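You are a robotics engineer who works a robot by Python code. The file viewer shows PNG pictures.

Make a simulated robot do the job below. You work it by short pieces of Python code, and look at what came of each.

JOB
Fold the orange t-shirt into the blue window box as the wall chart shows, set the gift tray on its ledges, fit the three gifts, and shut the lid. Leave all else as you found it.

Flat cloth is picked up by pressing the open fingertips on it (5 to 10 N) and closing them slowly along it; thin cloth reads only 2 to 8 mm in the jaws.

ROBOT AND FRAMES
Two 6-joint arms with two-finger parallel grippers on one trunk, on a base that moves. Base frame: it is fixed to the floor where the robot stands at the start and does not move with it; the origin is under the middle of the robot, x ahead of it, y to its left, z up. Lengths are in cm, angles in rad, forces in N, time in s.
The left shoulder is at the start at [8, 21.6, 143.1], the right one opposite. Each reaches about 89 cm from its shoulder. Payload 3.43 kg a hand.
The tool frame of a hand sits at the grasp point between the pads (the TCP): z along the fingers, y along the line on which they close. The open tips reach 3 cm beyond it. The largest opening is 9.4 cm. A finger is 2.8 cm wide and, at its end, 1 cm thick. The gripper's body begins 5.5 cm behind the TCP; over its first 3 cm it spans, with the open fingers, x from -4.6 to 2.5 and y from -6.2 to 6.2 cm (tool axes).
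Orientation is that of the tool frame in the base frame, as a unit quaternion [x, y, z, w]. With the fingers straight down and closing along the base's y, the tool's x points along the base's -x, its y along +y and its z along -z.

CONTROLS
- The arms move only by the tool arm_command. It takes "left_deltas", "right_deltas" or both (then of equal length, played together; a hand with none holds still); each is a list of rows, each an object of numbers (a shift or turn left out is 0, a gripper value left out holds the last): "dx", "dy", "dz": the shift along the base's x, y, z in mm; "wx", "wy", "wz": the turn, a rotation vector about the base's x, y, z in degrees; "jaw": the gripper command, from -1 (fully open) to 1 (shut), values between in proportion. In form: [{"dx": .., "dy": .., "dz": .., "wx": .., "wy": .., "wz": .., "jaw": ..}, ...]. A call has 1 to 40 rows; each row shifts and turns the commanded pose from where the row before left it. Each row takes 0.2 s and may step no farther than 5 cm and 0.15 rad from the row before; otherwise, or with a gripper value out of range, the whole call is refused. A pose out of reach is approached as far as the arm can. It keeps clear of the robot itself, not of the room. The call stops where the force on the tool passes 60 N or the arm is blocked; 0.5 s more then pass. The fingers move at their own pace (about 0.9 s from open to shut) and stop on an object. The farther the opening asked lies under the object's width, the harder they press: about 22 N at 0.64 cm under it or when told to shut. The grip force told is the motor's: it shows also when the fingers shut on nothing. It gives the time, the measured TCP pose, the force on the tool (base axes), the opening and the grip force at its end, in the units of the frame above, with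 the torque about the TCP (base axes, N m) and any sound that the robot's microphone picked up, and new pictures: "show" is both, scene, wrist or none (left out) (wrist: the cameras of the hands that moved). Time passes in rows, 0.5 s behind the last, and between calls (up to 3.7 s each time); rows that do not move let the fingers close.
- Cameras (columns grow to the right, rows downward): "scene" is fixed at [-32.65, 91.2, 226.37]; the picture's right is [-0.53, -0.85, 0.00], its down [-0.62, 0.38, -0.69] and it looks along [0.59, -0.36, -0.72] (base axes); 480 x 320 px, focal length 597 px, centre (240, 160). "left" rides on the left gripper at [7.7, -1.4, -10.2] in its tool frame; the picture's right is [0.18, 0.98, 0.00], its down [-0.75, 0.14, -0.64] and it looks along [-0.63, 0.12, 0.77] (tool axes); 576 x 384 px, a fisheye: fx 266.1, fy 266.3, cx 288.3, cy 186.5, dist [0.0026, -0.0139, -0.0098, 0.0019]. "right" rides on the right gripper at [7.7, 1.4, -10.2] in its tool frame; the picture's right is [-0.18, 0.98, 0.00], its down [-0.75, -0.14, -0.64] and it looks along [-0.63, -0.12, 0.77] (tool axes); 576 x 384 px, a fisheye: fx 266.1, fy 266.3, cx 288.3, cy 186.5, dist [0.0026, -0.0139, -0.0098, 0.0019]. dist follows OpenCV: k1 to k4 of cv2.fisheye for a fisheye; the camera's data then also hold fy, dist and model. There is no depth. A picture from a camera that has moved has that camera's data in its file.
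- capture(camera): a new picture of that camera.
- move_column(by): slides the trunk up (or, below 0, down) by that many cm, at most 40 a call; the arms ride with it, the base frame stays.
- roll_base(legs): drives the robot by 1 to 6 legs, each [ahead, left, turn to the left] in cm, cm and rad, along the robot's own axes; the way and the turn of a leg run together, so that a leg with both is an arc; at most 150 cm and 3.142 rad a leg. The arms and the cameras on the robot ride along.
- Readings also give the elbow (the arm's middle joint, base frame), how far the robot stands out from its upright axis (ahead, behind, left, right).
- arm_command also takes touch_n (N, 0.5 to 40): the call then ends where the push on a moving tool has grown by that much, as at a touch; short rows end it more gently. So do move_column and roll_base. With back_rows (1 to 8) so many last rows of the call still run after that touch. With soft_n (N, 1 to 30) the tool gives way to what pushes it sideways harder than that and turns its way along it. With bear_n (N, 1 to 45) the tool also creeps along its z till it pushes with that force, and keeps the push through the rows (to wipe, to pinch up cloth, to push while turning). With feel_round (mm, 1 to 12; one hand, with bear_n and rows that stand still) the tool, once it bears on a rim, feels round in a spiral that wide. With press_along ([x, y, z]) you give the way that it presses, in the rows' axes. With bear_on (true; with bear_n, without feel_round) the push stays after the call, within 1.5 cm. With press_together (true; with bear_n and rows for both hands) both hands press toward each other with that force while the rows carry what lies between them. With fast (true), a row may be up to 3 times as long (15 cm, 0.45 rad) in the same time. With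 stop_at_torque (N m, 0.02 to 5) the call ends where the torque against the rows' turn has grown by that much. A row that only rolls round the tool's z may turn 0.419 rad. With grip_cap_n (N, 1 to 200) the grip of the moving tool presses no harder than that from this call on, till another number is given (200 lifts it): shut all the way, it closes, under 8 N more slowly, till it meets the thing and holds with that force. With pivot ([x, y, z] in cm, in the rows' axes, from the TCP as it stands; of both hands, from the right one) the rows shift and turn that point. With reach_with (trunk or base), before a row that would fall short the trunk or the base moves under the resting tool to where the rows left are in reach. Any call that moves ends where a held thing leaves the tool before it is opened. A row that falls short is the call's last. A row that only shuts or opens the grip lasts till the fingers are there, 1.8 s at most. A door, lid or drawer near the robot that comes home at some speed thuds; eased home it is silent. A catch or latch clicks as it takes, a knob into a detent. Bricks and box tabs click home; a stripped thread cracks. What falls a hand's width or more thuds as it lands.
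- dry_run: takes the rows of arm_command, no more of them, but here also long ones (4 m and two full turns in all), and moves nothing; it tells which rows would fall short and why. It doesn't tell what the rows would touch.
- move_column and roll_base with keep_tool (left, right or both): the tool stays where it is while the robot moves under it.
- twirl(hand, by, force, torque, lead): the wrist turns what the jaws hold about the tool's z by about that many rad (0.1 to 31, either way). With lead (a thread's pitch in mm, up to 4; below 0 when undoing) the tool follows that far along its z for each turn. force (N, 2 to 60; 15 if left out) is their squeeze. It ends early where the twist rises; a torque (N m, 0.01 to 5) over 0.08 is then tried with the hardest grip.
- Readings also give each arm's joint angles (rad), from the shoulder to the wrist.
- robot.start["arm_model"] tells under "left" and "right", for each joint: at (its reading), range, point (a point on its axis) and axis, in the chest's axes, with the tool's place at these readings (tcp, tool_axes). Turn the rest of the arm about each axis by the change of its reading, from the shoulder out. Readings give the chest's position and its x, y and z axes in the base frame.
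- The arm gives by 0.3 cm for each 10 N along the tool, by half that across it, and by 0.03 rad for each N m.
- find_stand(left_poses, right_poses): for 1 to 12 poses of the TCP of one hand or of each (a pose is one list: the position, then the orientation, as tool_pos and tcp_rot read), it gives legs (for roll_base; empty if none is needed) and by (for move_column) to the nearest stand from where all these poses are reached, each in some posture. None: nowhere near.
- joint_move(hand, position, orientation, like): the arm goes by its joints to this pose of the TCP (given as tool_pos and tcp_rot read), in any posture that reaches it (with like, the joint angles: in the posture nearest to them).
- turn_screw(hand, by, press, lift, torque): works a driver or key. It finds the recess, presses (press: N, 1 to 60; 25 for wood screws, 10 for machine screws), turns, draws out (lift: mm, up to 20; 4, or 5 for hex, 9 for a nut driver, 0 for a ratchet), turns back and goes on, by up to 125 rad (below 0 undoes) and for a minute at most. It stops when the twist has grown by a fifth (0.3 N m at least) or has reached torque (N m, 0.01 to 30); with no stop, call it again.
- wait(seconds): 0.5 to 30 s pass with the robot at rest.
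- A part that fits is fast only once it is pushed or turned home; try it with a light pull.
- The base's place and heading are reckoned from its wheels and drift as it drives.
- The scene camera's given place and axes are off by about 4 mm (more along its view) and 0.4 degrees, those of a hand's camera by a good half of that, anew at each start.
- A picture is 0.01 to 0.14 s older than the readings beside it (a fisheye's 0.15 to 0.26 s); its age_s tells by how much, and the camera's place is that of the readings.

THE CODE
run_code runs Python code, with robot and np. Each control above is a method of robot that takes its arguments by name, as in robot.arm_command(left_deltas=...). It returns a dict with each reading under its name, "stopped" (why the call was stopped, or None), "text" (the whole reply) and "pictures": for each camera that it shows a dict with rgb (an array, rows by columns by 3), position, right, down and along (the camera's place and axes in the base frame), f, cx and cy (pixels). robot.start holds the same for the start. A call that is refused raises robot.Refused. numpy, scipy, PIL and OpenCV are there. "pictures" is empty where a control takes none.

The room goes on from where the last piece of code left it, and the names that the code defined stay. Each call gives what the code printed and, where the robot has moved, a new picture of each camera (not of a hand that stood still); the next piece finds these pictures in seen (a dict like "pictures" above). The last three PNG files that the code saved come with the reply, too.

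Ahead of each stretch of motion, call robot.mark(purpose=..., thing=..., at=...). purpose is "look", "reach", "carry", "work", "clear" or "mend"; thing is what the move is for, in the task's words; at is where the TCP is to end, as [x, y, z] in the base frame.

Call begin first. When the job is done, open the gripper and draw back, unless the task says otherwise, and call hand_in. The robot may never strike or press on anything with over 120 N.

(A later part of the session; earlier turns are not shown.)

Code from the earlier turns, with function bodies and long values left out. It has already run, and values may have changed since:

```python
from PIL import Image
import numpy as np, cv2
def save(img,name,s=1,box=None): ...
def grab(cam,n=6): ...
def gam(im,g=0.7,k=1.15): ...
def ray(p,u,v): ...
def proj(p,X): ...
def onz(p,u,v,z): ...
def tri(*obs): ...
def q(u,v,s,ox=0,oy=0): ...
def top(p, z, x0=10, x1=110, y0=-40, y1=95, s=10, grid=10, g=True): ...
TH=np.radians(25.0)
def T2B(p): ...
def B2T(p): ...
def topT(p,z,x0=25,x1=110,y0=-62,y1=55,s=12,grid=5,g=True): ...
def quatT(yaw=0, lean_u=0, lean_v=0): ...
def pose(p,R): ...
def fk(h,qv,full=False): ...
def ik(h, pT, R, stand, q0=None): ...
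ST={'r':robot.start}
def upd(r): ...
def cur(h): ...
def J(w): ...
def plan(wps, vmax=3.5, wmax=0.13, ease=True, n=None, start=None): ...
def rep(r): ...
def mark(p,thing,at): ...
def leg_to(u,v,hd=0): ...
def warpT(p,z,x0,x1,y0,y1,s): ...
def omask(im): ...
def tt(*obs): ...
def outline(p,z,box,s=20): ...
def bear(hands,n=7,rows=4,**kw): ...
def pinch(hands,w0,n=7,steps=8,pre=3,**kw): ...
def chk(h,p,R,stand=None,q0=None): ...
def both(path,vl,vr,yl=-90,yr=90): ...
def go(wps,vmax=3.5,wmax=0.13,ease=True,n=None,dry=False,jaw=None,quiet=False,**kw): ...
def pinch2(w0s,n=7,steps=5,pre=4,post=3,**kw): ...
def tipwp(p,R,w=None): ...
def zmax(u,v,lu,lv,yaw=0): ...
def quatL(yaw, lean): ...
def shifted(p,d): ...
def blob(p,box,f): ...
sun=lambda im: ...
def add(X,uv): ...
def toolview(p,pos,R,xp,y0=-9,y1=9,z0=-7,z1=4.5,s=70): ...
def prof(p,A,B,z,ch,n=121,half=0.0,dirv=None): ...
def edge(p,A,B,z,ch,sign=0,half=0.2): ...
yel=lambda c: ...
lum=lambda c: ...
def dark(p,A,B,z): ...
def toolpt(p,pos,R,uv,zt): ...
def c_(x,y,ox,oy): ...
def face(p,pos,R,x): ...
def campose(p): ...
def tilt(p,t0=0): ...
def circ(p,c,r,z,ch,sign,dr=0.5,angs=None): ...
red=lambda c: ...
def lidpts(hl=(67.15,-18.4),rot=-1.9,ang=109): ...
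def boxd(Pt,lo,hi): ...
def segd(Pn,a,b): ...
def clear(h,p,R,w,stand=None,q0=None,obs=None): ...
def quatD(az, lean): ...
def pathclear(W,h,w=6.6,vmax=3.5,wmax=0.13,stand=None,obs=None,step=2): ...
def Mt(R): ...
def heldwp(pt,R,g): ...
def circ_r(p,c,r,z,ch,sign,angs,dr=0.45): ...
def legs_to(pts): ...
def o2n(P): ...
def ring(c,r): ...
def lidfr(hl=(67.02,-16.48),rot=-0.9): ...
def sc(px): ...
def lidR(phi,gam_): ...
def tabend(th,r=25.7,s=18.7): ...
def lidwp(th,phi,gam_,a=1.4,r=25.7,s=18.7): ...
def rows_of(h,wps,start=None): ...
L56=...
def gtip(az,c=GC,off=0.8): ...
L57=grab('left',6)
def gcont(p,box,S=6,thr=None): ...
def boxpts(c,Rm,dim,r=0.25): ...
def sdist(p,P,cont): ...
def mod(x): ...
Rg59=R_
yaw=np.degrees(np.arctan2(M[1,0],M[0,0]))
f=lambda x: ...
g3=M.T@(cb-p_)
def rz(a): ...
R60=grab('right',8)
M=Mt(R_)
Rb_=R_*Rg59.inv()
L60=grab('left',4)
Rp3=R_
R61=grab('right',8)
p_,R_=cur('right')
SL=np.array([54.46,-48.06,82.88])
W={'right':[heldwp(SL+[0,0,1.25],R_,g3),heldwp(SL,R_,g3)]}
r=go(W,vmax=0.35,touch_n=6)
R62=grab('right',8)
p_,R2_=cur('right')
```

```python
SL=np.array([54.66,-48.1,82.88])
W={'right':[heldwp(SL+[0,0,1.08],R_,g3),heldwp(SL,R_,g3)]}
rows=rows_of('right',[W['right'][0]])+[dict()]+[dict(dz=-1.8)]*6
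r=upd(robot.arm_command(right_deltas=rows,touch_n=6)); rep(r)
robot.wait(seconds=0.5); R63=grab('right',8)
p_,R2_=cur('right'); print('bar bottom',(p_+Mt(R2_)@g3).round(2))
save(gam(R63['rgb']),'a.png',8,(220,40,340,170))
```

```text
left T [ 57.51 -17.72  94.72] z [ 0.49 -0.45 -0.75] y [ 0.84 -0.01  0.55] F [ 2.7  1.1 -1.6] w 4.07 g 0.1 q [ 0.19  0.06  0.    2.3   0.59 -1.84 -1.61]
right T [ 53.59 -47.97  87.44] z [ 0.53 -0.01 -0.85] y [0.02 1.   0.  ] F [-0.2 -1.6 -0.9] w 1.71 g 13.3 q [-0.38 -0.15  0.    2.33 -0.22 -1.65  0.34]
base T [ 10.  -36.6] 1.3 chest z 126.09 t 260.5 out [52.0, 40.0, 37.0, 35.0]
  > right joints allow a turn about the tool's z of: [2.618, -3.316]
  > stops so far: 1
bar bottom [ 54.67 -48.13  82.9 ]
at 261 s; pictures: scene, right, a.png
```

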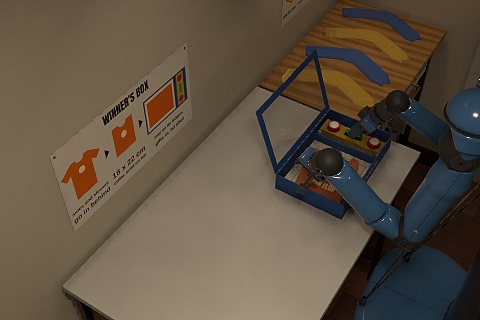

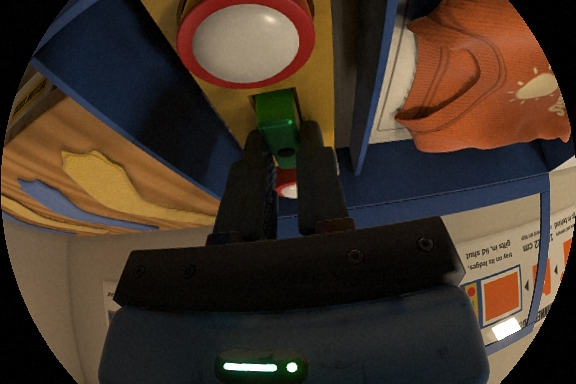

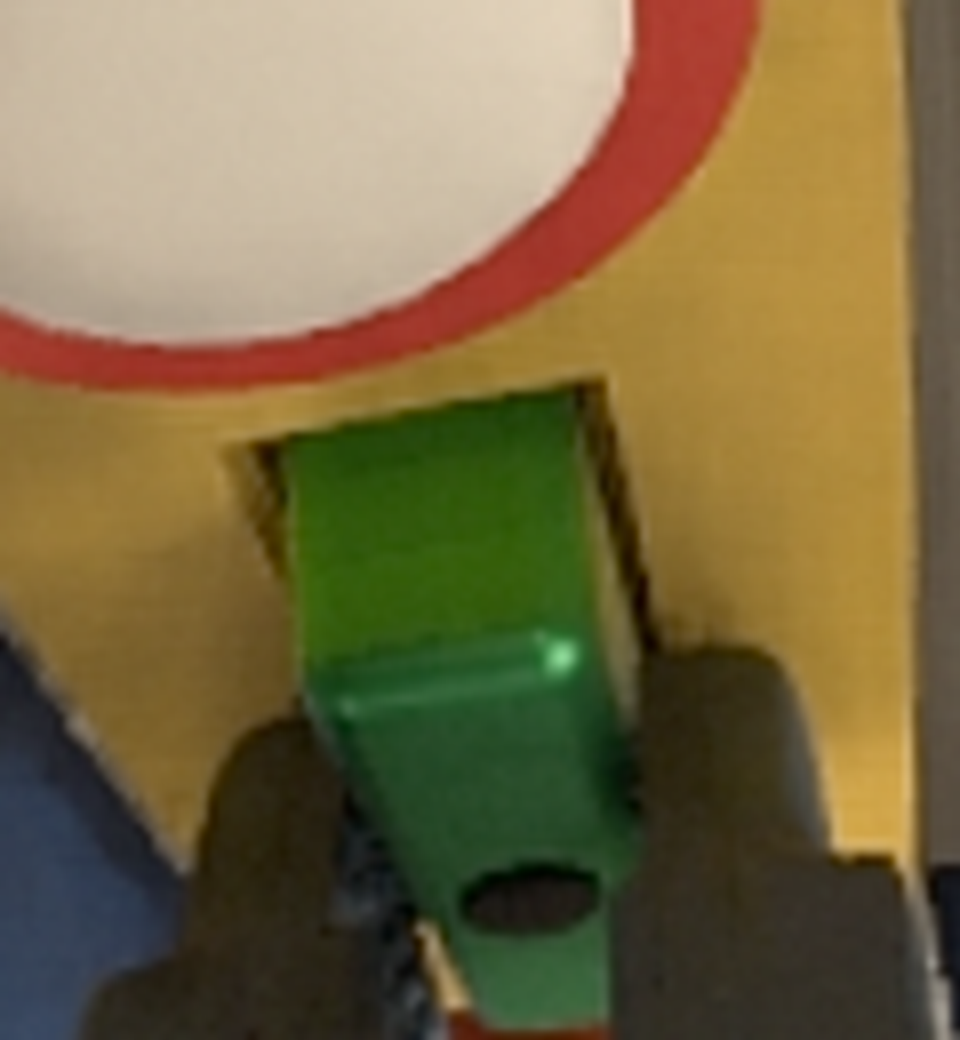

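```python
mark('clear','green gift',cur('right')[0]+[0,0,20])
r=upd(robot.arm_command(right_deltas=[dict(jaw=J(3.6))]))
R64=grab('right',4); save(gam(R64['rgb']),'a.png',6,(220,40,340,180)); print(r['right_gripper_width'],r['text'][-200:])
r=upd(robot.move_column(by=20)); rep(r)
b=r['robot x, y, heading']; bt=B2T([b[0],b[1],0]); STAND=(bt[0],bt[1],np.degrees(b[2]-TH),r['chest position'][2])
robot.wait(seconds=0.5); R65=grab('right',8); L65=grab('left',8)
save(gam(R65['rgb']),'b.png',2); save(gam(L65['rgb']),'c.png',2)
```

```text
3.61 4.57, -28.96, 0.459]
stands out: [52.0, 40.0, 37.0, 35.0]
chest position: [24.46, -29.08, 126.09]
chest axes: [[0.8977, 0.4407, -0.0002], [-0.4407, 0.8977, 0.0], [0.0001, 0.0001, 1.0]]
stops so far: 1
left T [ 57.53 -17.67 114.66] z [ 0.49 -0.45 -0.75] y [ 0.84 -0.01  0.55] F [ 0.8  0.6 -3.5] w 4.07 g 0.0 q [ 0.19  0.06  0.    2.3   0.59 -1.84 -1.61]
right T [ 53.55 -47.93 107.35] z [ 0.53 -0.01 -0.85] y [0.02 1.   0.  ] F [-0.2 -2.7 -1.9] w 3.61 g 0.0 q [-0.38 -0.15  0.    2.33 -0.22 -1.65  0.34]
base T [ 10.  -36.6] 1.3 chest z 146.08 t 265.1 out [52.0, 40.0, 37.0, 35.0]
  > stops so far: 1
at 266 s; pictures: scene, right, left, a.png, b.png, c.png
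```

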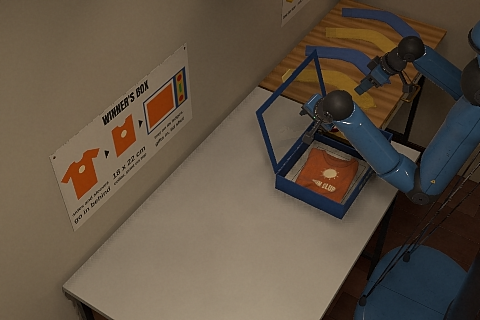

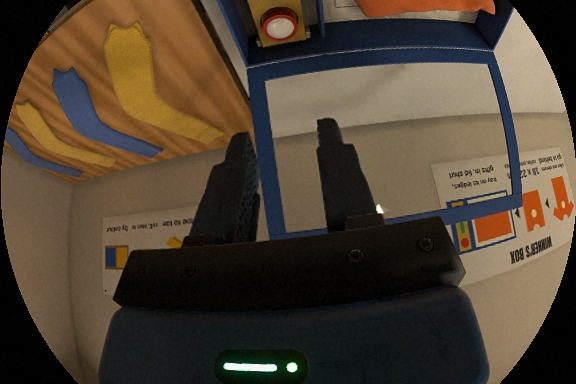

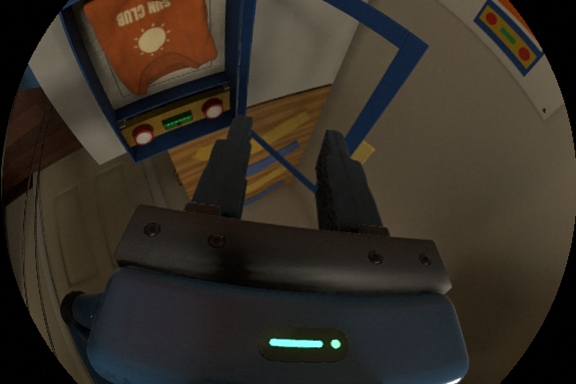

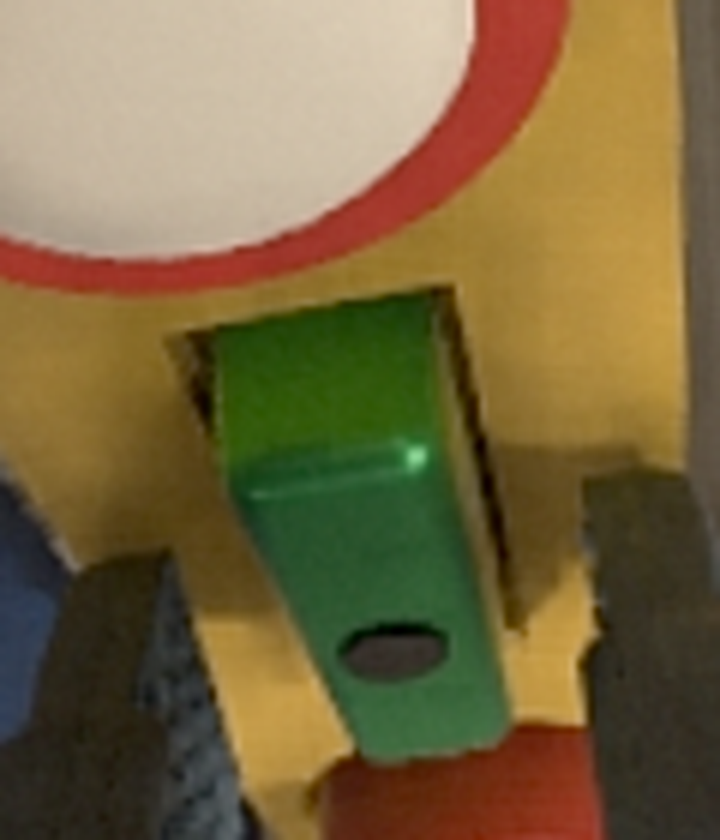

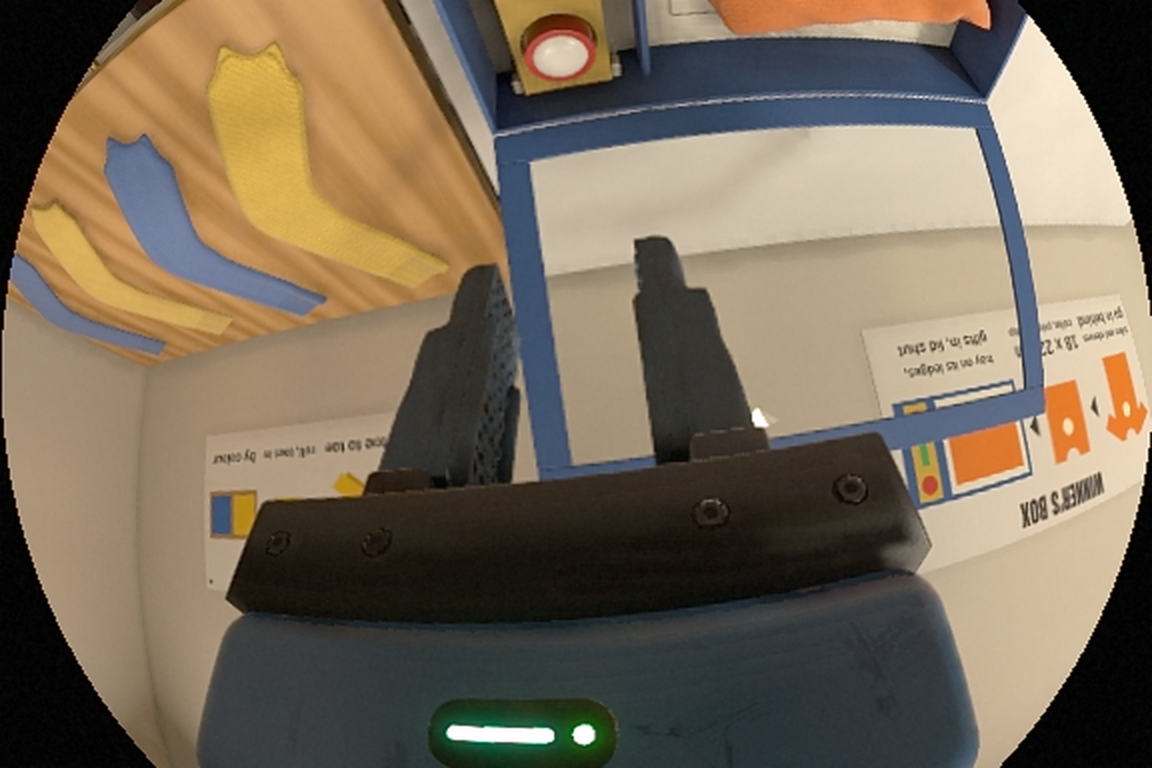

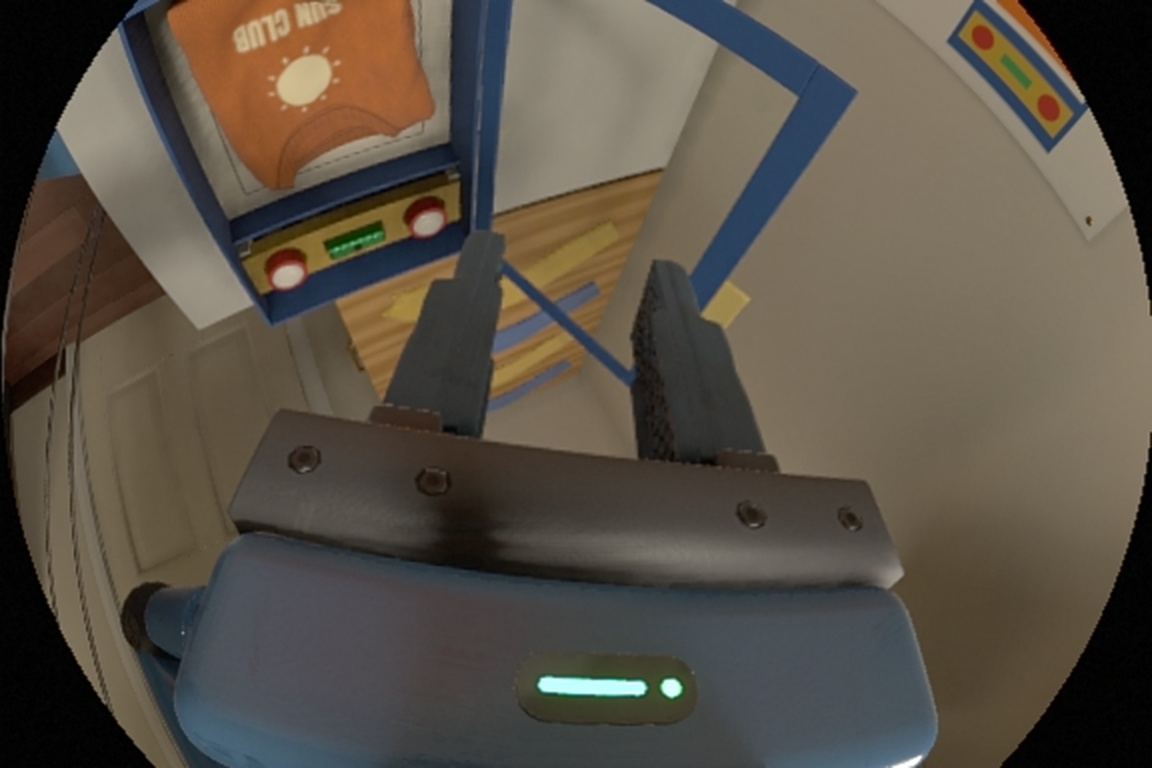

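```python
def T3(*o): 
    X,e=tri(*[(p_,*q(a,b_,2)) for p_,a,b_ in o]); return B2T(X).round(2),e
print('tab outer-left',T3((L56,816,403),(L65,750,299)))
print('tab base-left',T3((L56,796,381),(L65,728,281)))
print('lid top-left',T3((L56,972,229),(L65,857,92),(L57,1103,471),(R65,1044,413)))
print('front-left rim',T3((L56,91,83),(L57,42,282)),'front-right',T3((L56,289,389),(L65,274,324)))
print('hinge left',B2T(onz(L57,*q(698,62,2),86.75)).round(2),B2T(onz(R65,*q(986,100,2),86.75)).round(2),'hinge right',B2T(onz(R65,*q(496,136,2),86.75)).round(2))
save(gam(L65['rgb']),'a.png',8,(320,110,410,190)); save(gam(L57['rgb']),'b.png',8,(300,5,400,85)); save(gam(L65['rgb']),'c.png',7,(100,60,260,175))
```

```text
tab outer-left (array([ 75.32, -32.6 , 110.74]), [0.0, 0.0])
tab base-left (array([ 75.01, -32.9 , 108.88]), [0.09, 0.09])
lid top-left (array([ 74.96, -16.58, 108.86]), [0.13, 0.09, 0.19, 0.36])
front-left rim (array([ 43.62, -16.07,  86.59]), [0.05, 0.05]) front-right (array([ 43.  , -54.27,  85.52]), [0.13, 0.13])
hinge left [ 66.64 -16.22  86.75] [ 66.65 -16.55  86.75] hinge right [ 66.28 -53.5   86.75]
at 266 s; pictures: a.png, b.png, c.png
```

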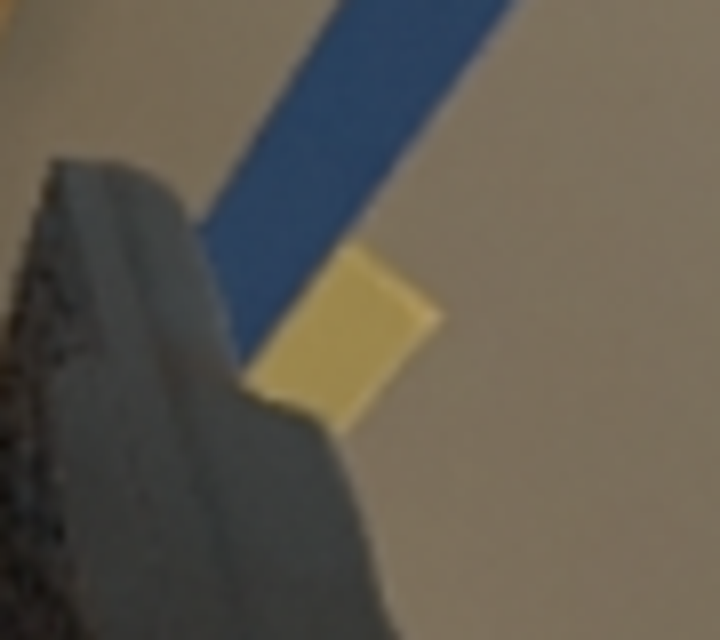

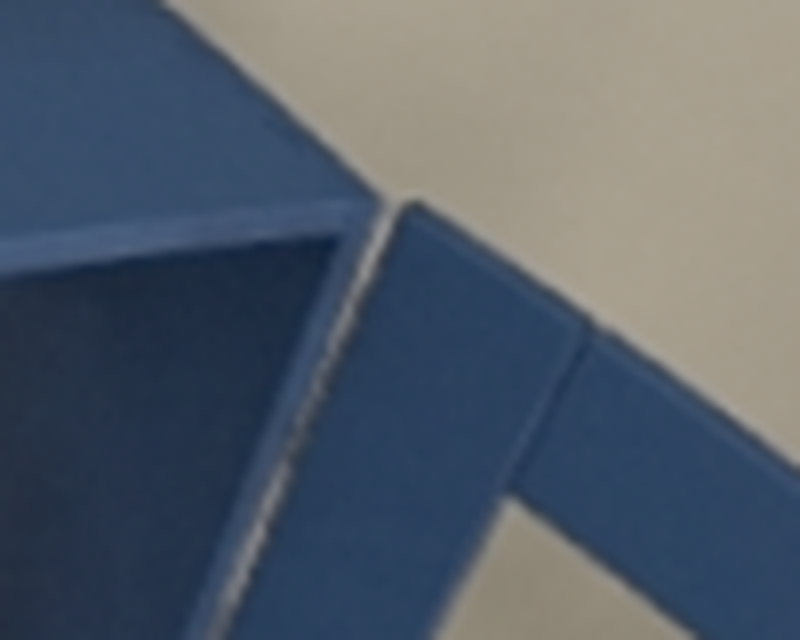

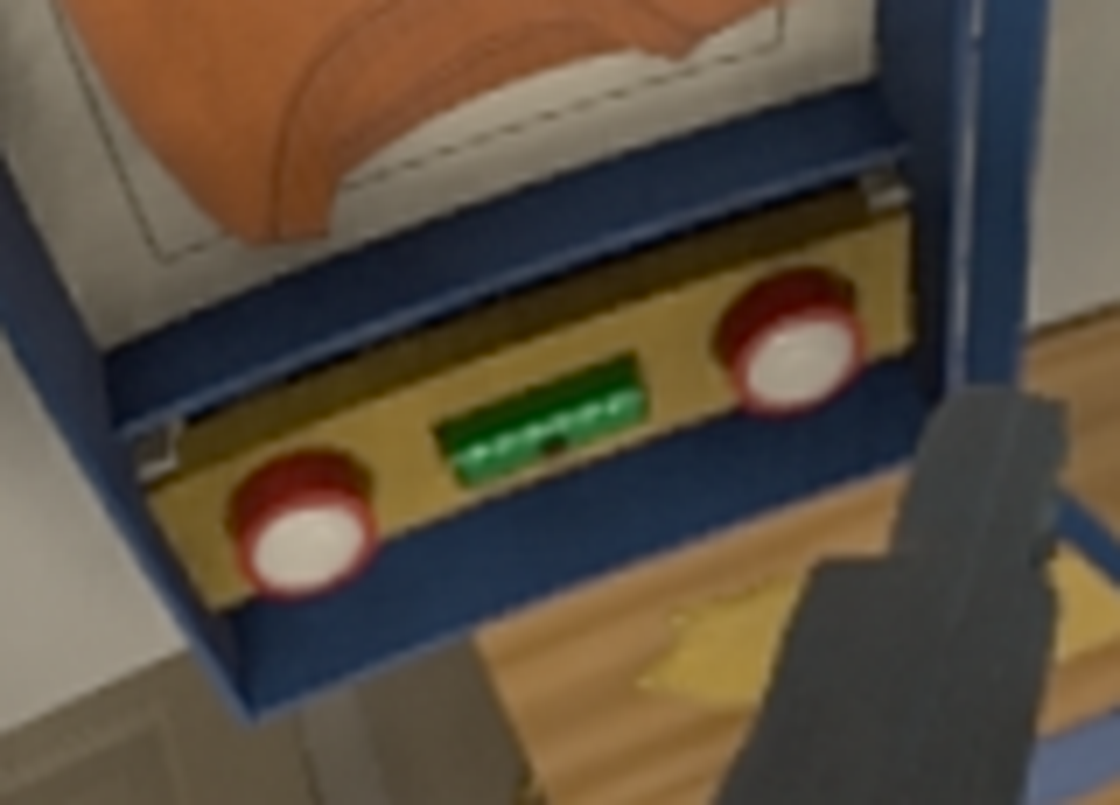

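```python
H0,EX,EY=lidfr((66.95,-16.45),-0.9); H0[2]=86.85; RL=25.45
LID,WALL=lidpts((66.95,-16.45),-0.9,110)
def straddle(wp,g):
    p,R=wp; M=Mt(R); to2=lambda P:np.c_[(P-H0)@EX,(P-H0)[...,2]]
    out={}
    fing={}
    for s_ in (1,-1):
        pts=np.array([p+M@[x,s_*y,z] for x in(-1.4,1.4) for y in (g/2,g/2+1.0) for z in np.linspace(0,3,31)]+[p+M@[x,s_*y,z] for x in(-1.4,1.4) for y in (g/2,g/2+1.5) for z in np.linspace(-5,0,21)])
        P=to2(pts); fing[s_]=P
    res=[]
    for s_ in (-1,1):
        P=fing[s_]; rr=np.hypot(*P.T); th=np.degrees(np.arctan2(P[:,1],-P[:,0])); m=rr<RL
        res.append((th[m].min() if m.any() else np.nan,th[m].max() if m.any() else np.nan,RL-rr.min(),P))
    res.sort(key=lambda t:np.mean(np.arctan2(t[3][:,1],-t[3][:,0])))
    lo,up=res; half=np.degrees(0.17/RL)
    return dict(lo=round(lo[1]+half,1),hi=round(up[0]-half,1),ov_lo=round(lo[2],2),ov_up=round(up[2],2),wall=round(-23.45-lo[3][:,0].max(),2))
def sched(th):
    phi=np.interp(th,[0,30,70,110],[58,50,32,14]); gm=np.interp(th,[0,110],[28,20]); a=np.interp(th,[0,20,60,90,110],[1.3,1.3,1.3,1.7,1.8])
    return lidwp(th,phi,gm,a,RL)
q0=ST['r']['left_joint angles']
for th in (111,105,100,90,80,60,40,20,10,5,3,2,1,0,-1):
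    w=sched(th); qq,e=ik('left',w[0],w[1],STAND,q0); q0=qq
    print(th,{k:float(v) for k,v in straddle(w,2.0).items()},qq.round(2),round(e,2))
```

```text
111 {'lo': 112.4, 'hi': 113.4, 'ov_lo': 2.92, 'ov_up': 1.12, 'wall': -32.13} [-0.26  0.65  0.    1.38  0.29 -1.71 -1.3 ] 0.0
105 {'lo': 106.0, 'hi': 107.3, 'ov_lo': 2.87, 'ov_up': 1.24, 'wall': -29.68} [-0.27  0.57  0.    1.55  0.29 -1.75 -1.28] 0.0
100 {'lo': 100.7, 'hi': 102.2, 'ov_lo': 2.82, 'ov_up': 1.32, 'wall': -27.6} [-0.28  0.5   0.    1.68  0.28 -1.77 -1.27] 0.0
90 {'lo': 90.1, 'hi': 92.1, 'ov_lo': 2.69, 'ov_up': 1.47, 'wall': -23.35} [-0.31  0.36  0.    1.9   0.26 -1.78 -1.26] 0.0
80 {'lo': 79.5, 'hi': 82.0, 'ov_lo': 2.45, 'ov_up': 1.54, 'wall': -19.06} [-0.34  0.21  0.    2.09  0.24 -1.73 -1.26] 0.0
60 {'lo': 58.5, 'hi': 61.9, 'ov_lo': 1.9, 'ov_up': 1.6, 'wall': -10.96} [-0.44 -0.13  0.    2.33  0.16 -1.47 -1.26] 0.0
40 {'lo': 38.1, 'hi': 41.7, 'ov_lo': 1.66, 'ov_up': 1.85, 'wall': -4.52} [-0.61 -0.47  0.    2.32  0.01 -0.97 -1.19] 0.0
20 {'lo': 18.0, 'hi': 20.6, 'ov_lo': 1.36, 'ov_up': 2.26, 'wall': -0.35} [-0.81 -0.61  0.    2.08 -0.37 -0.52 -0.8 ] 0.0
10 {'lo': 7.9, 'hi': 10.0, 'ov_lo': 1.16, 'ov_up': 2.44, 'wall': 0.7} [-0.89 -0.6   0.    1.92 -0.72 -0.38 -0.43] 0.0
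5 {'lo': 2.7, 'hi': 4.7, 'ov_lo': 1.05, 'ov_up': 2.52, 'wall': 0.95} [-0.91 -0.58  0.    1.82 -0.96 -0.33 -0.18] 0.0
3 {'lo': 0.7, 'hi': 2.5, 'ov_lo': 1.0, 'ov_up': 2.54, 'wall': 0.99} [-0.92 -0.57  0.    1.78 -1.07 -0.32 -0.07] 0.0
2 {'lo': -0.3, 'hi': 1.5, 'ov_lo': 0.98, 'ov_up': 2.56, 'wall': 1.0} [-0.92 -0.57  0.    1.76 -1.13 -0.31 -0.01] 0.0
1 {'lo': -1.3, 'hi': 0.4, 'ov_lo': 0.96, 'ov_up': 2.57, 'wall': 1.0} [-0.92 -0.56  0.    1.74 -1.19 -0.31  0.05] 0.0
0 {'lo': -2.4, 'hi': -0.6, 'ov_lo': 0.93, 'ov_up': 2.58, 'wall': 1.0} [-0.92 -0.55  0.    1.71 -1.25 -0.3   0.11] 0.0
-1 {'lo': -3.4, 'hi': -1.7, 'ov_lo': 0.9, 'ov_up': 2.59, 'wall': 1.0} [-0.92 -0.55  0.    1.69 -1.29 -0.3   0.15] 0.0
at 266 s; pictures: none, as the robot has not moved
```

```python
def sched(th,dr=0):
    phi=np.interp(th,[0,30,70,110],[56,49,31,12]); gm=np.interp(th,[0,110],[31,20]); a=np.interp(th,[0,20,60,90,110],[1.8,1.7,1.5,1.8,2.0])
    return lidwp(th,phi,gm,a,RL+dr)
q0=ST['r']['left_joint angles']
for th in (108,107,100,90,80,60,40,20,10,5,3,2,1,0,-1):
    w=sched(th); qq,e=ik('left',w[0],w[1],STAND,q0); q0=qq
    print(th,{k:float(v) for k,v in straddle(w,2.3).items()},qq.round(2),round(e,2))
pre=sched(108,3.8)
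WL=[tipwp((68.5,-28,114.5),lidR(22,23),2.8),(pre[0],pre[1],2.3)]
WR=[tipwp((51,-57,104),quatD(200,34),6),tipwp((45,-67,100),quatD(232,36),8)]
W={'left':WL,'right':WR}; pathclear(W,'left',2.3,3.0,0.11,step=1); go(W,vmax=3.0,wmax=0.11,dry=True)
print(robot.dry_run(left_deltas=rows_of('left',[w[:2] for w in WL]+[sched(t) for t in np.linspace(108,-1,20)]))['text'])
```

```text
108 {'lo': 108.9, 'hi': 110.7, 'ov_lo': 3.1, 'ov_up': 1.32, 'wall': -30.72} [-0.26  0.63  0.    1.43  0.3  -1.75 -1.29] 0.0
107 {'lo': 107.9, 'hi': 109.7, 'ov_lo': 3.09, 'ov_up': 1.33, 'wall': -30.31} [-0.26  0.62  0.    1.46  0.3  -1.76 -1.28] 0.0
100 {'lo': 100.4, 'hi': 102.6, 'ov_lo': 2.98, 'ov_up': 1.43, 'wall': -27.42} [-0.28  0.52  0.    1.65  0.3  -1.79 -1.27] 0.0
90 {'lo': 89.7, 'hi': 92.4, 'ov_lo': 2.8, 'ov_up': 1.55, 'wall': -23.18} [-0.3   0.37  0.    1.88  0.28 -1.79 -1.25] 0.0
80 {'lo': 79.1, 'hi': 82.3, 'ov_lo': 2.58, 'ov_up': 1.65, 'wall': -18.93} [-0.33  0.22  0.    2.08  0.26 -1.74 -1.25] 0.0
60 {'lo': 58.0, 'hi': 62.2, 'ov_lo': 2.07, 'ov_up': 1.79, 'wall': -10.92} [-0.42 -0.13  0.    2.32  0.2  -1.47 -1.27] 0.0
40 {'lo': 37.8, 'hi': 41.9, 'ov_lo': 1.9, 'ov_up': 2.18, 'wall': -4.58} [-0.57 -0.46  0.    2.31  0.09 -0.97 -1.25] 0.0
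20 {'lo': 17.6, 'hi': 20.6, 'ov_lo': 1.62, 'ov_up': 2.7, 'wall': -0.51} [-0.73 -0.6   0.    2.08 -0.14 -0.49 -1.03] 0.0
10 {'lo': 7.4, 'hi': 9.7, 'ov_lo': 1.39, 'ov_up': 2.92, 'wall': 0.51} [-0.79 -0.59  0.    1.91 -0.37 -0.31 -0.8 ] 0.0
5 {'lo': 2.3, 'hi': 4.3, 'ov_lo': 1.27, 'ov_up': 3.01, 'wall': 0.73} [-0.8  -0.58  0.    1.81 -0.57 -0.23 -0.6 ] 0.0
3 {'lo': 0.2, 'hi': 2.1, 'ov_lo': 1.21, 'ov_up': 3.03, 'wall': 0.77} [-0.81 -0.57  0.    1.77 -0.68 -0.2  -0.49] 0.0
2 {'lo': -0.8, 'hi': 1.0, 'ov_lo': 1.19, 'ov_up': 3.05, 'wall': 0.78} [-0.81 -0.56  0.    1.75 -0.75 -0.18 -0.42] 0.0
1 {'lo': -1.8, 'hi': -0.1, 'ov_lo': 1.16, 'ov_up': 3.06, 'wall': 0.78} [-0.81 -0.55  0.    1.73 -0.82 -0.17 -0.35] 0.0
0 {'lo': -2.9, 'hi': -1.2, 'ov_lo': 1.13, 'ov_up': 3.07, 'wall': 0.77} [-0.81 -0.55  0.    1.71 -0.91 -0.16 -0.26] 0.0
-1 {'lo': -3.9, 'hi': -2.3, 'ov_lo': 1.09, 'ov_up': 3.08, 'wall': 0.76} [-0.81 -0.54  0.    1.69 -0.98 -0.15 -0.2 ] 0.0
12 rows; least clearance {'fing': (2.8, 11), 'body': (10.2, 11), 'cam': (11.0, 11), 'wrist': (13.8, 11), 'fore': (19.8, 11)}
12 rows right hand would fall short: row 8, 9, 10, 11, 12 (row 8: the arm would meet the robot's body; short by 0.3 cm and 0.017 rad; another posture of the arm reaches the last pose; with reach_with the robot looks for a place from which the rows are in reach)
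every row is in reach
at 266 s; pictures: scene
```

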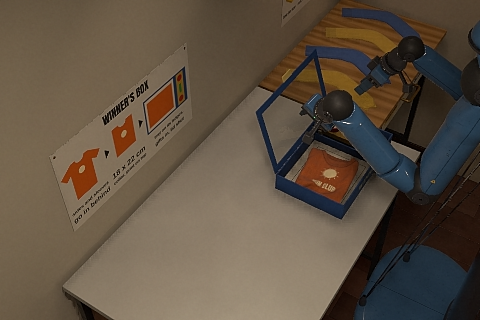

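```python
def sched(th,dr=0):
    phi=np.interp(th,[0,30,70,110],[53,48,31,12]); gm=np.interp(th,[0,110],[26,20]); a=np.interp(th,[0,20,60,90,110],[2.0,1.85,1.55,1.8,2.0])
    return lidwp(th,phi,gm,a,RL+dr)
q0=ST['r']['left_joint angles']
for th in (108.4,60,40,20,10,5,3,2,1,0):
    w=sched(th); qq,e=ik('left',w[0],w[1],STAND,q0); q0=qq
    print(th,{k:float(v) for k,v in straddle(w,2.3).items()},qq.round(2),round(e,2))
pre=sched(108.4,3.8)
WL=[tipwp((68.5,-28,114.5),lidR(22,23),2.8),(pre[0],pre[1],2.3)]
WR=[tipwp((54,-57,103),quatD(202,32),6),tipwp((52,-67,99),quatD(232,32),8)]
W={'left':WL,'right':WR}; go(W,vmax=3.0,wmax=0.11,dry=True)
print(robot.dry_run(left_deltas=rows_of('left',[w[:2] for w in WL]+[sched(t) for t in np.linspace(108,-1,20)]))['text'])
```

```text
108.4 {'lo': 109.4, 'hi': 111.1, 'ov_lo': 3.11, 'ov_up': 1.31, 'wall': -30.88} [-0.26  0.64  0.    1.42  0.3  -1.75 -1.29] 0.0
60 {'lo': 58.0, 'hi': 62.2, 'ov_lo': 2.08, 'ov_up': 1.82, 'wall': -10.92} [-0.45 -0.11  0.    2.32  0.14 -1.5  -1.24] 0.0
40 {'lo': 37.8, 'hi': 41.9, 'ov_lo': 1.94, 'ov_up': 2.26, 'wall': -4.59} [-0.62 -0.44  0.    2.31 -0.01 -1.02 -1.15] 0.0
20 {'lo': 17.5, 'hi': 20.3, 'ov_lo': 1.65, 'ov_up': 2.84, 'wall': -0.52} [-0.81 -0.58  0.    2.09 -0.33 -0.61 -0.82] 0.0
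10 {'lo': 7.4, 'hi': 9.3, 'ov_lo': 1.41, 'ov_up': 3.07, 'wall': 0.5} [-0.88 -0.57  0.    1.94 -0.55 -0.47 -0.57] 0.0
5 {'lo': 2.2, 'hi': 3.8, 'ov_lo': 1.27, 'ov_up': 3.16, 'wall': 0.73} [-0.89 -0.56  0.    1.85 -0.69 -0.41 -0.43] 0.0
3 {'lo': 0.1, 'hi': 1.6, 'ov_lo': 1.21, 'ov_up': 3.18, 'wall': 0.77} [-0.9  -0.55  0.    1.81 -0.75 -0.39 -0.36] 0.0
2 {'lo': -0.9, 'hi': 0.5, 'ov_lo': 1.18, 'ov_up': 3.2, 'wall': 0.78} [-0.9  -0.54  0.    1.79 -0.78 -0.38 -0.33] 0.0
1 {'lo': -1.9, 'hi': -0.6, 'ov_lo': 1.15, 'ov_up': 3.21, 'wall': 0.78} [-0.9  -0.54  0.    1.77 -0.82 -0.36 -0.29] 0.0
0 {'lo': -3.0, 'hi': -1.7, 'ov_lo': 1.12, 'ov_up': 3.22, 'wall': 0.77} [-0.9  -0.53  0.    1.75 -0.85 -0.35 -0.26] 0.0
12 rows every row is in reach
every row is in reach
at 266 s; pictures: scene
```

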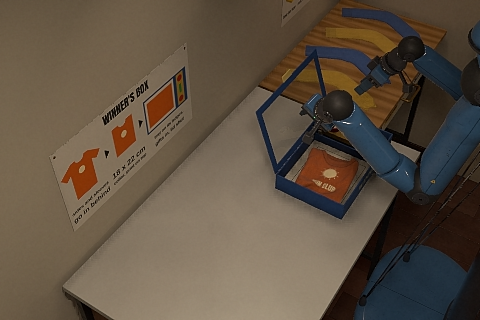

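```python
mark('reach','lid',sched(108.4)[0])
r=go(W,vmax=3.0,wmax=0.11)
robot.wait(seconds=0.5); L66=grab('left',8); R66=grab('right',6)
def overlay(p,pts,s=2,box=None,col=(0,255,255)):
    im=Image.fromarray(gam(p['rgb']).astype(np.uint8)); x0,y0=(box[:2] if box else (0,0))
    if box: im=im.crop(box)
    big=np.array(im.resize((int(im.width*s),int(im.height*s)),Image.LANCZOS))
    for u,v in proj(p,T2B(np.array(pts))): cv2.circle(big,(int((u+.5-x0)*s),int((v+.5-y0)*s)),2,col,-1)
    return Image.fromarray(big)
tabpts=lambda th:[tabend(th,r_,s_) for r_ in (23.5,RL) for s_ in np.linspace(16.2,21.2,6)]
overlay(L66,tabpts(110.1),6,(210,50,370,190)).save('a.png'); save(gam(R66['rgb']),'b.png',2)
```

```text
left T [ 75.66 -34.97 115.59] z [ 0.2  -0.35 -0.92] y [ 0.98 -0.01  0.22] F [ 0.7  0.6 -3. ] w 2.47 g 0.1 q [-0.26  0.71  0.    1.4   0.3  -1.81 -1.27]
right T [ 51.03 -68.25 101.62] z [ 0.33  0.42 -0.85] y [-0.79  0.62 -0.  ] F [-0.4 -0.8 -1.7] w 7.87 g 0.0 q [ 0.64 -0.06  0.    2.04  0.59 -1.89 -1.31]
base T [ 10.  -36.6] 1.3 chest z 146.08 t 268.5 out [70.0, 40.0, 37.0, 47.0]
  > left joints allow a turn about the tool's z of: [1.745, -4.189]
  > right joints allow a turn about the tool's z of: [4.189, -1.571]
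  > stops so far: 1
at 269 s; pictures: scene, right, left, a.png, b.png
```

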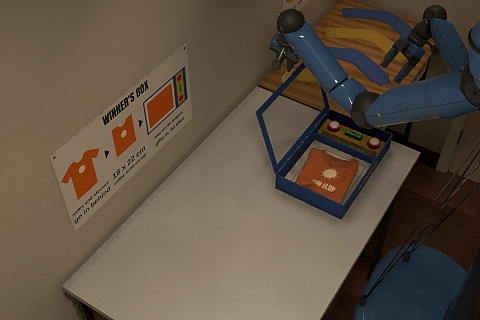

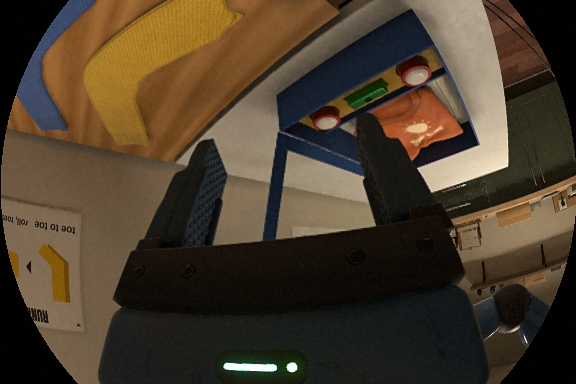

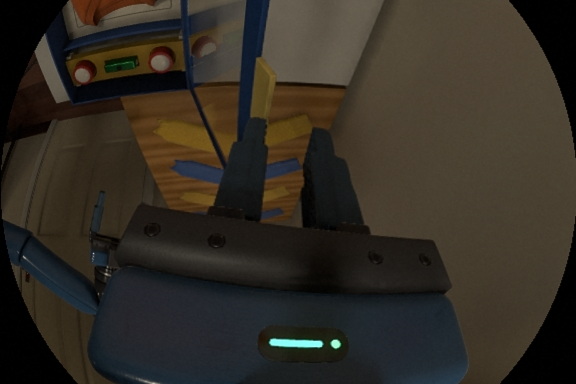

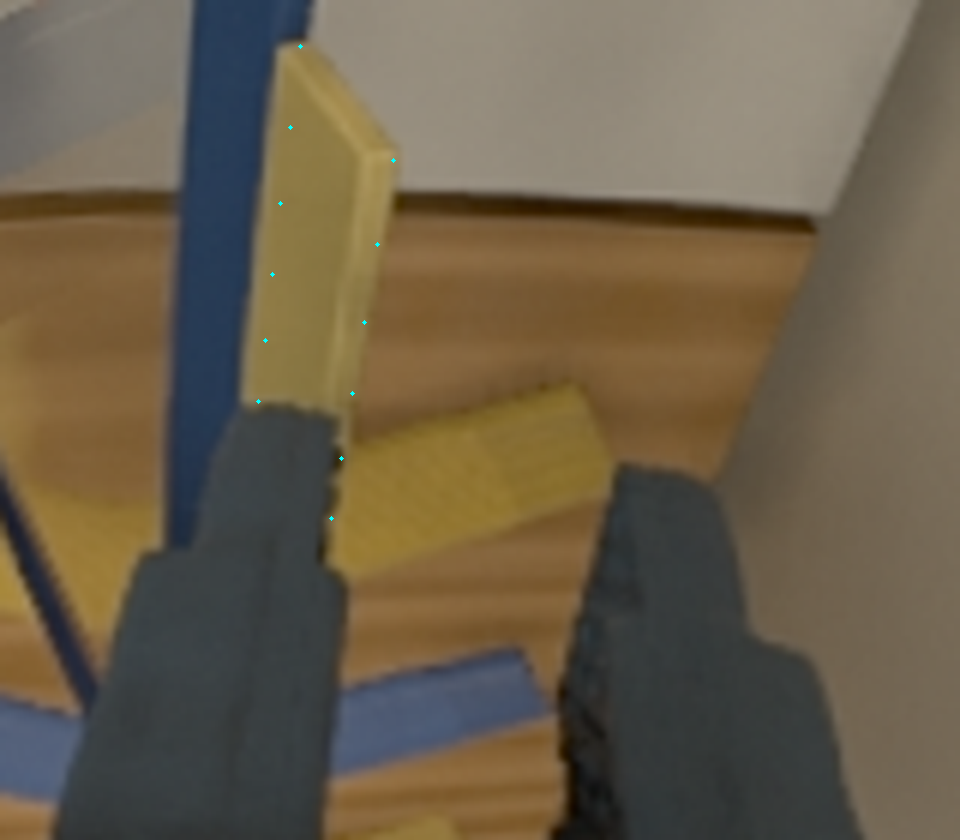

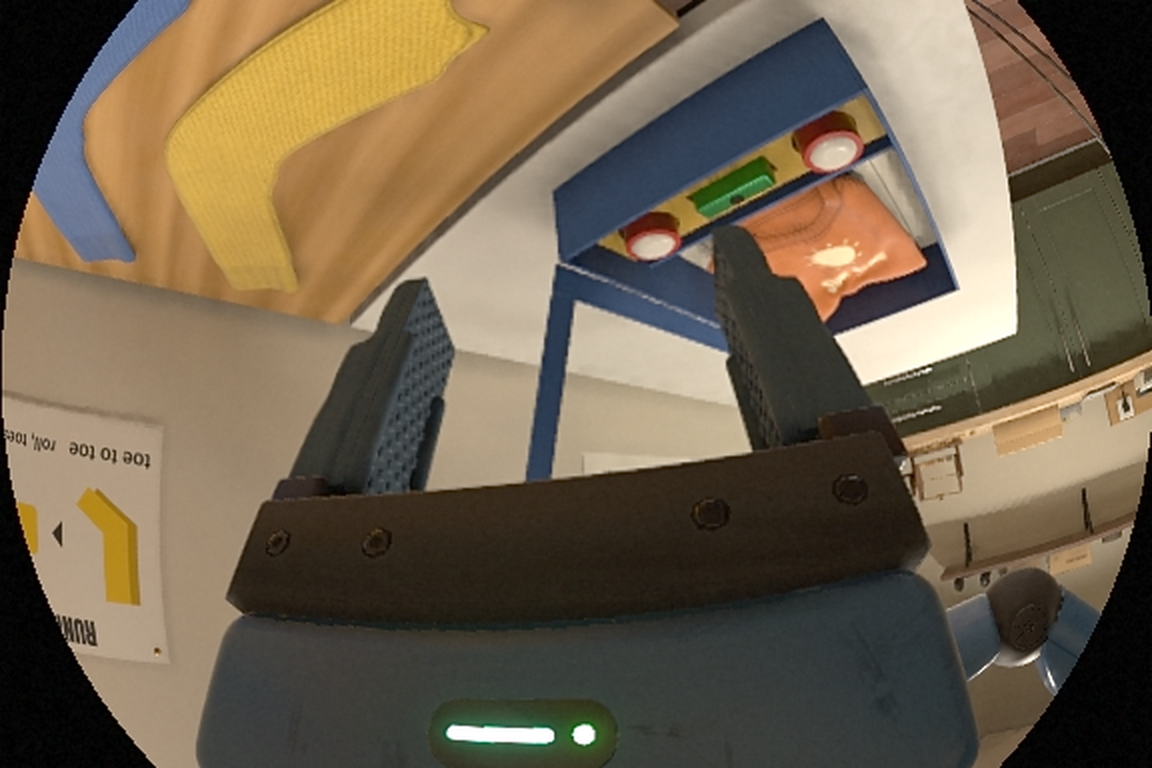

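```python
mark('work','lid',sched(2)[0])
W={'left':[sched(108.2,1.6),sched(108.1),sched(106.2),sched(102),sched(97)]}
r=go(W,vmax=1.0,wmax=0.06)
robot.wait(seconds=0.5); L67=grab('left',4); R67=grab('right',4)
overlay(L67,tabpts(99.3),6,(210,50,370,190)).save('a.png'); save(gam(R67['rgb']),'b.png',2)
def shift(a,b_,box):
    x0,y0,x1,y1=box; A=a['rgb'][y0:y1,x0:x1].mean(-1).astype(np.float32);B=b_['rgb'][y0:y1,x0:x1].mean(-1).astype(np.float32)
    return np.round(cv2.phaseCorrelate(A,B,cv2.createHanningWindow(A.shape[::-1],cv2.CV_32F))[0],2)
print('box',shift(R66,R67,(340,10,440,100)),'sock',shift(R66,R67,(90,10,230,140)))
```

```text
left T [ 69.44 -34.85 113.15] z [ 0.28 -0.36 -0.89] y [ 0.95 -0.02  0.31] F [ 0.9 -0.9 -2.2] w 2.51 g 0.3 q [-0.29  0.48  0.    1.72  0.28 -1.8  -1.26]
right T [ 51.05 -68.26 101.61] z [ 0.33  0.42 -0.85] y [-0.79  0.62 -0.  ] F [-0.2 -1.  -1.9] w 7.87 g 0.2 q [ 0.64 -0.06  0.    2.05  0.59 -1.89 -1.31]
base T [ 10.  -36.6] 1.3 chest z 146.08 t 271.7 out [63.0, 40.0, 37.0, 47.0]
  > left joints allow a turn about the tool's z of: [1.745, -4.189]
  > stops so far: 1
box [-0.3  -0.08] sock [-0.08  0.45]
at 272 s; pictures: scene, left, a.png, b.png
```

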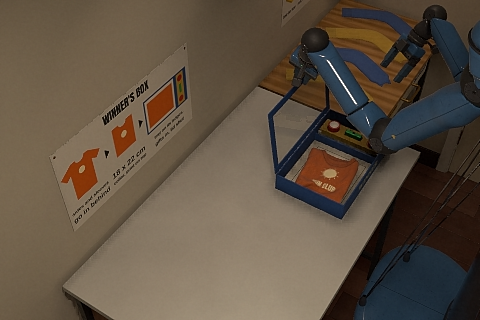

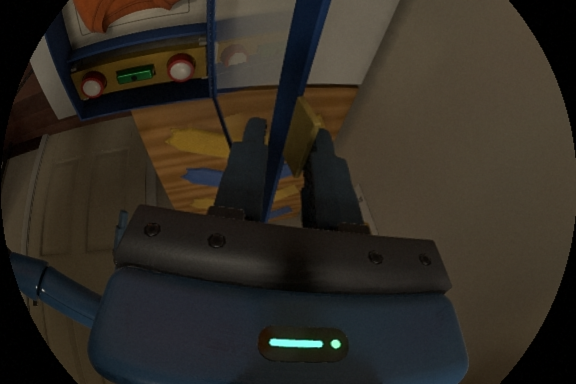

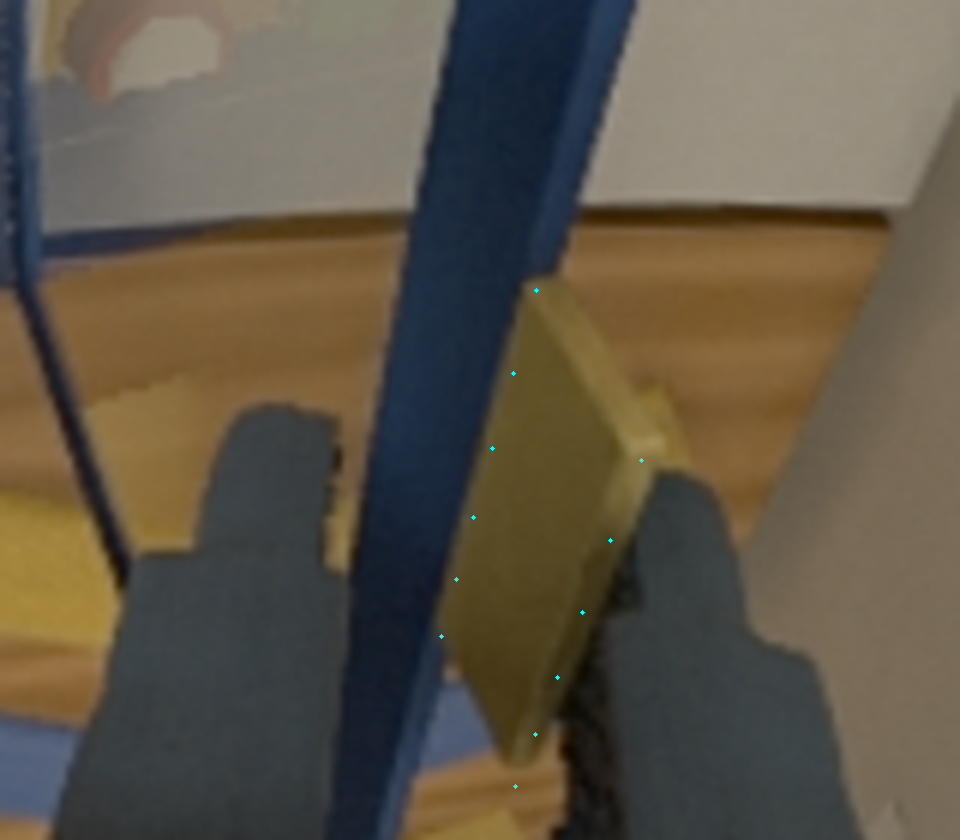

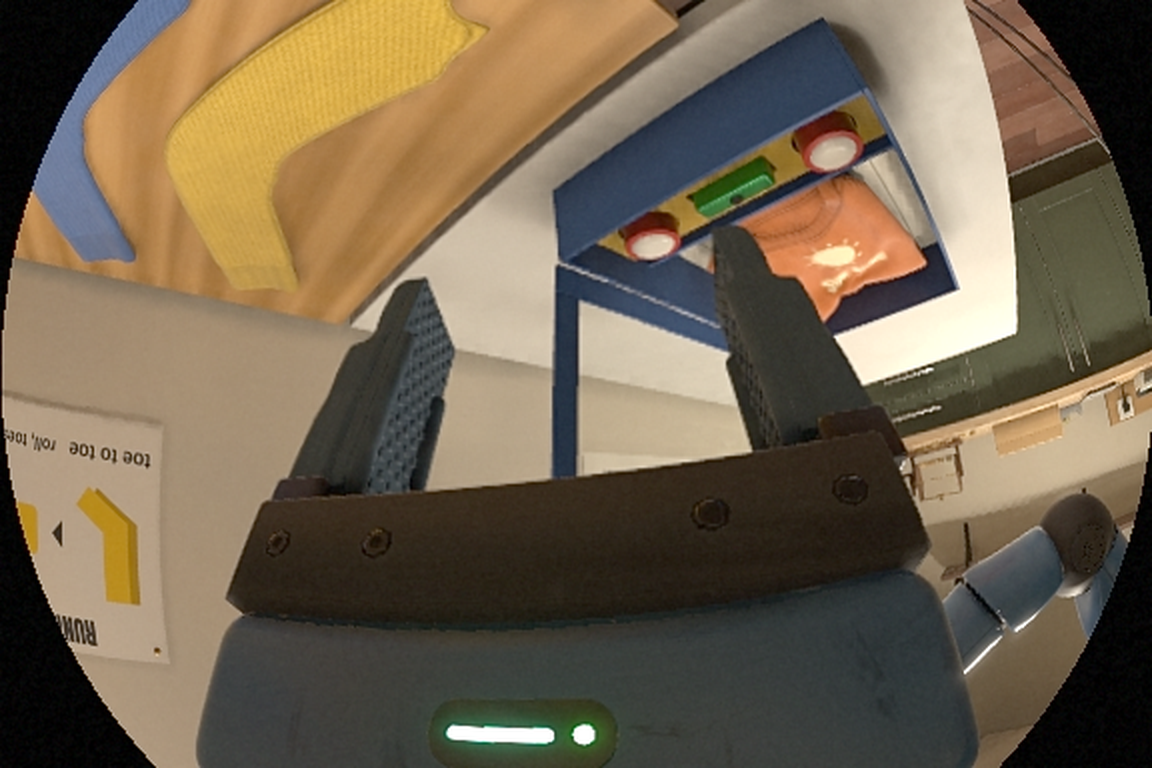

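```python
W={'left':[sched(t) for t in np.linspace(92,11,16)]}
r=go(W,vmax=1.7,wmax=0.08)
robot.wait(seconds=0.5); L68=grab('left',4); R68=grab('right',4)
overlay(L68,tabpts(8.2),5,(190,30,390,190)).save('a.png'); save(gam(R68['rgb']),'b.png',4,(260,0,540,200))
print('box',shift(R66,R68,(290,5,440,60)))
```

```text
left T [ 40.93 -34.19  92.26] z [ 0.7  -0.44 -0.56] y [ 0.62 -0.01  0.78] F [ 1.6  1.3 -4. ] w 2.51 g 0.0 q [-0.85 -0.58  0.    1.95 -0.5  -0.47 -0.63]
right T [ 51.03 -68.25 101.63] z [ 0.33  0.42 -0.85] y [-0.79  0.62 -0.  ] F [-0.2 -1.  -1.8] w 7.87 g 0.0 q [ 0.64 -0.06  0.    2.05  0.59 -1.89 -1.31]
base T [ 10.  -36.6] 1.3 chest z 146.08 t 277.7 out [46.0, 40.0, 42.0, 47.0]
  > left joints allow a turn about the tool's z of: [2.269, -3.665]
  > stops so far: 1
box [ 0.12 -0.15]
at 278 s; pictures: scene, left, a.png, b.png
```

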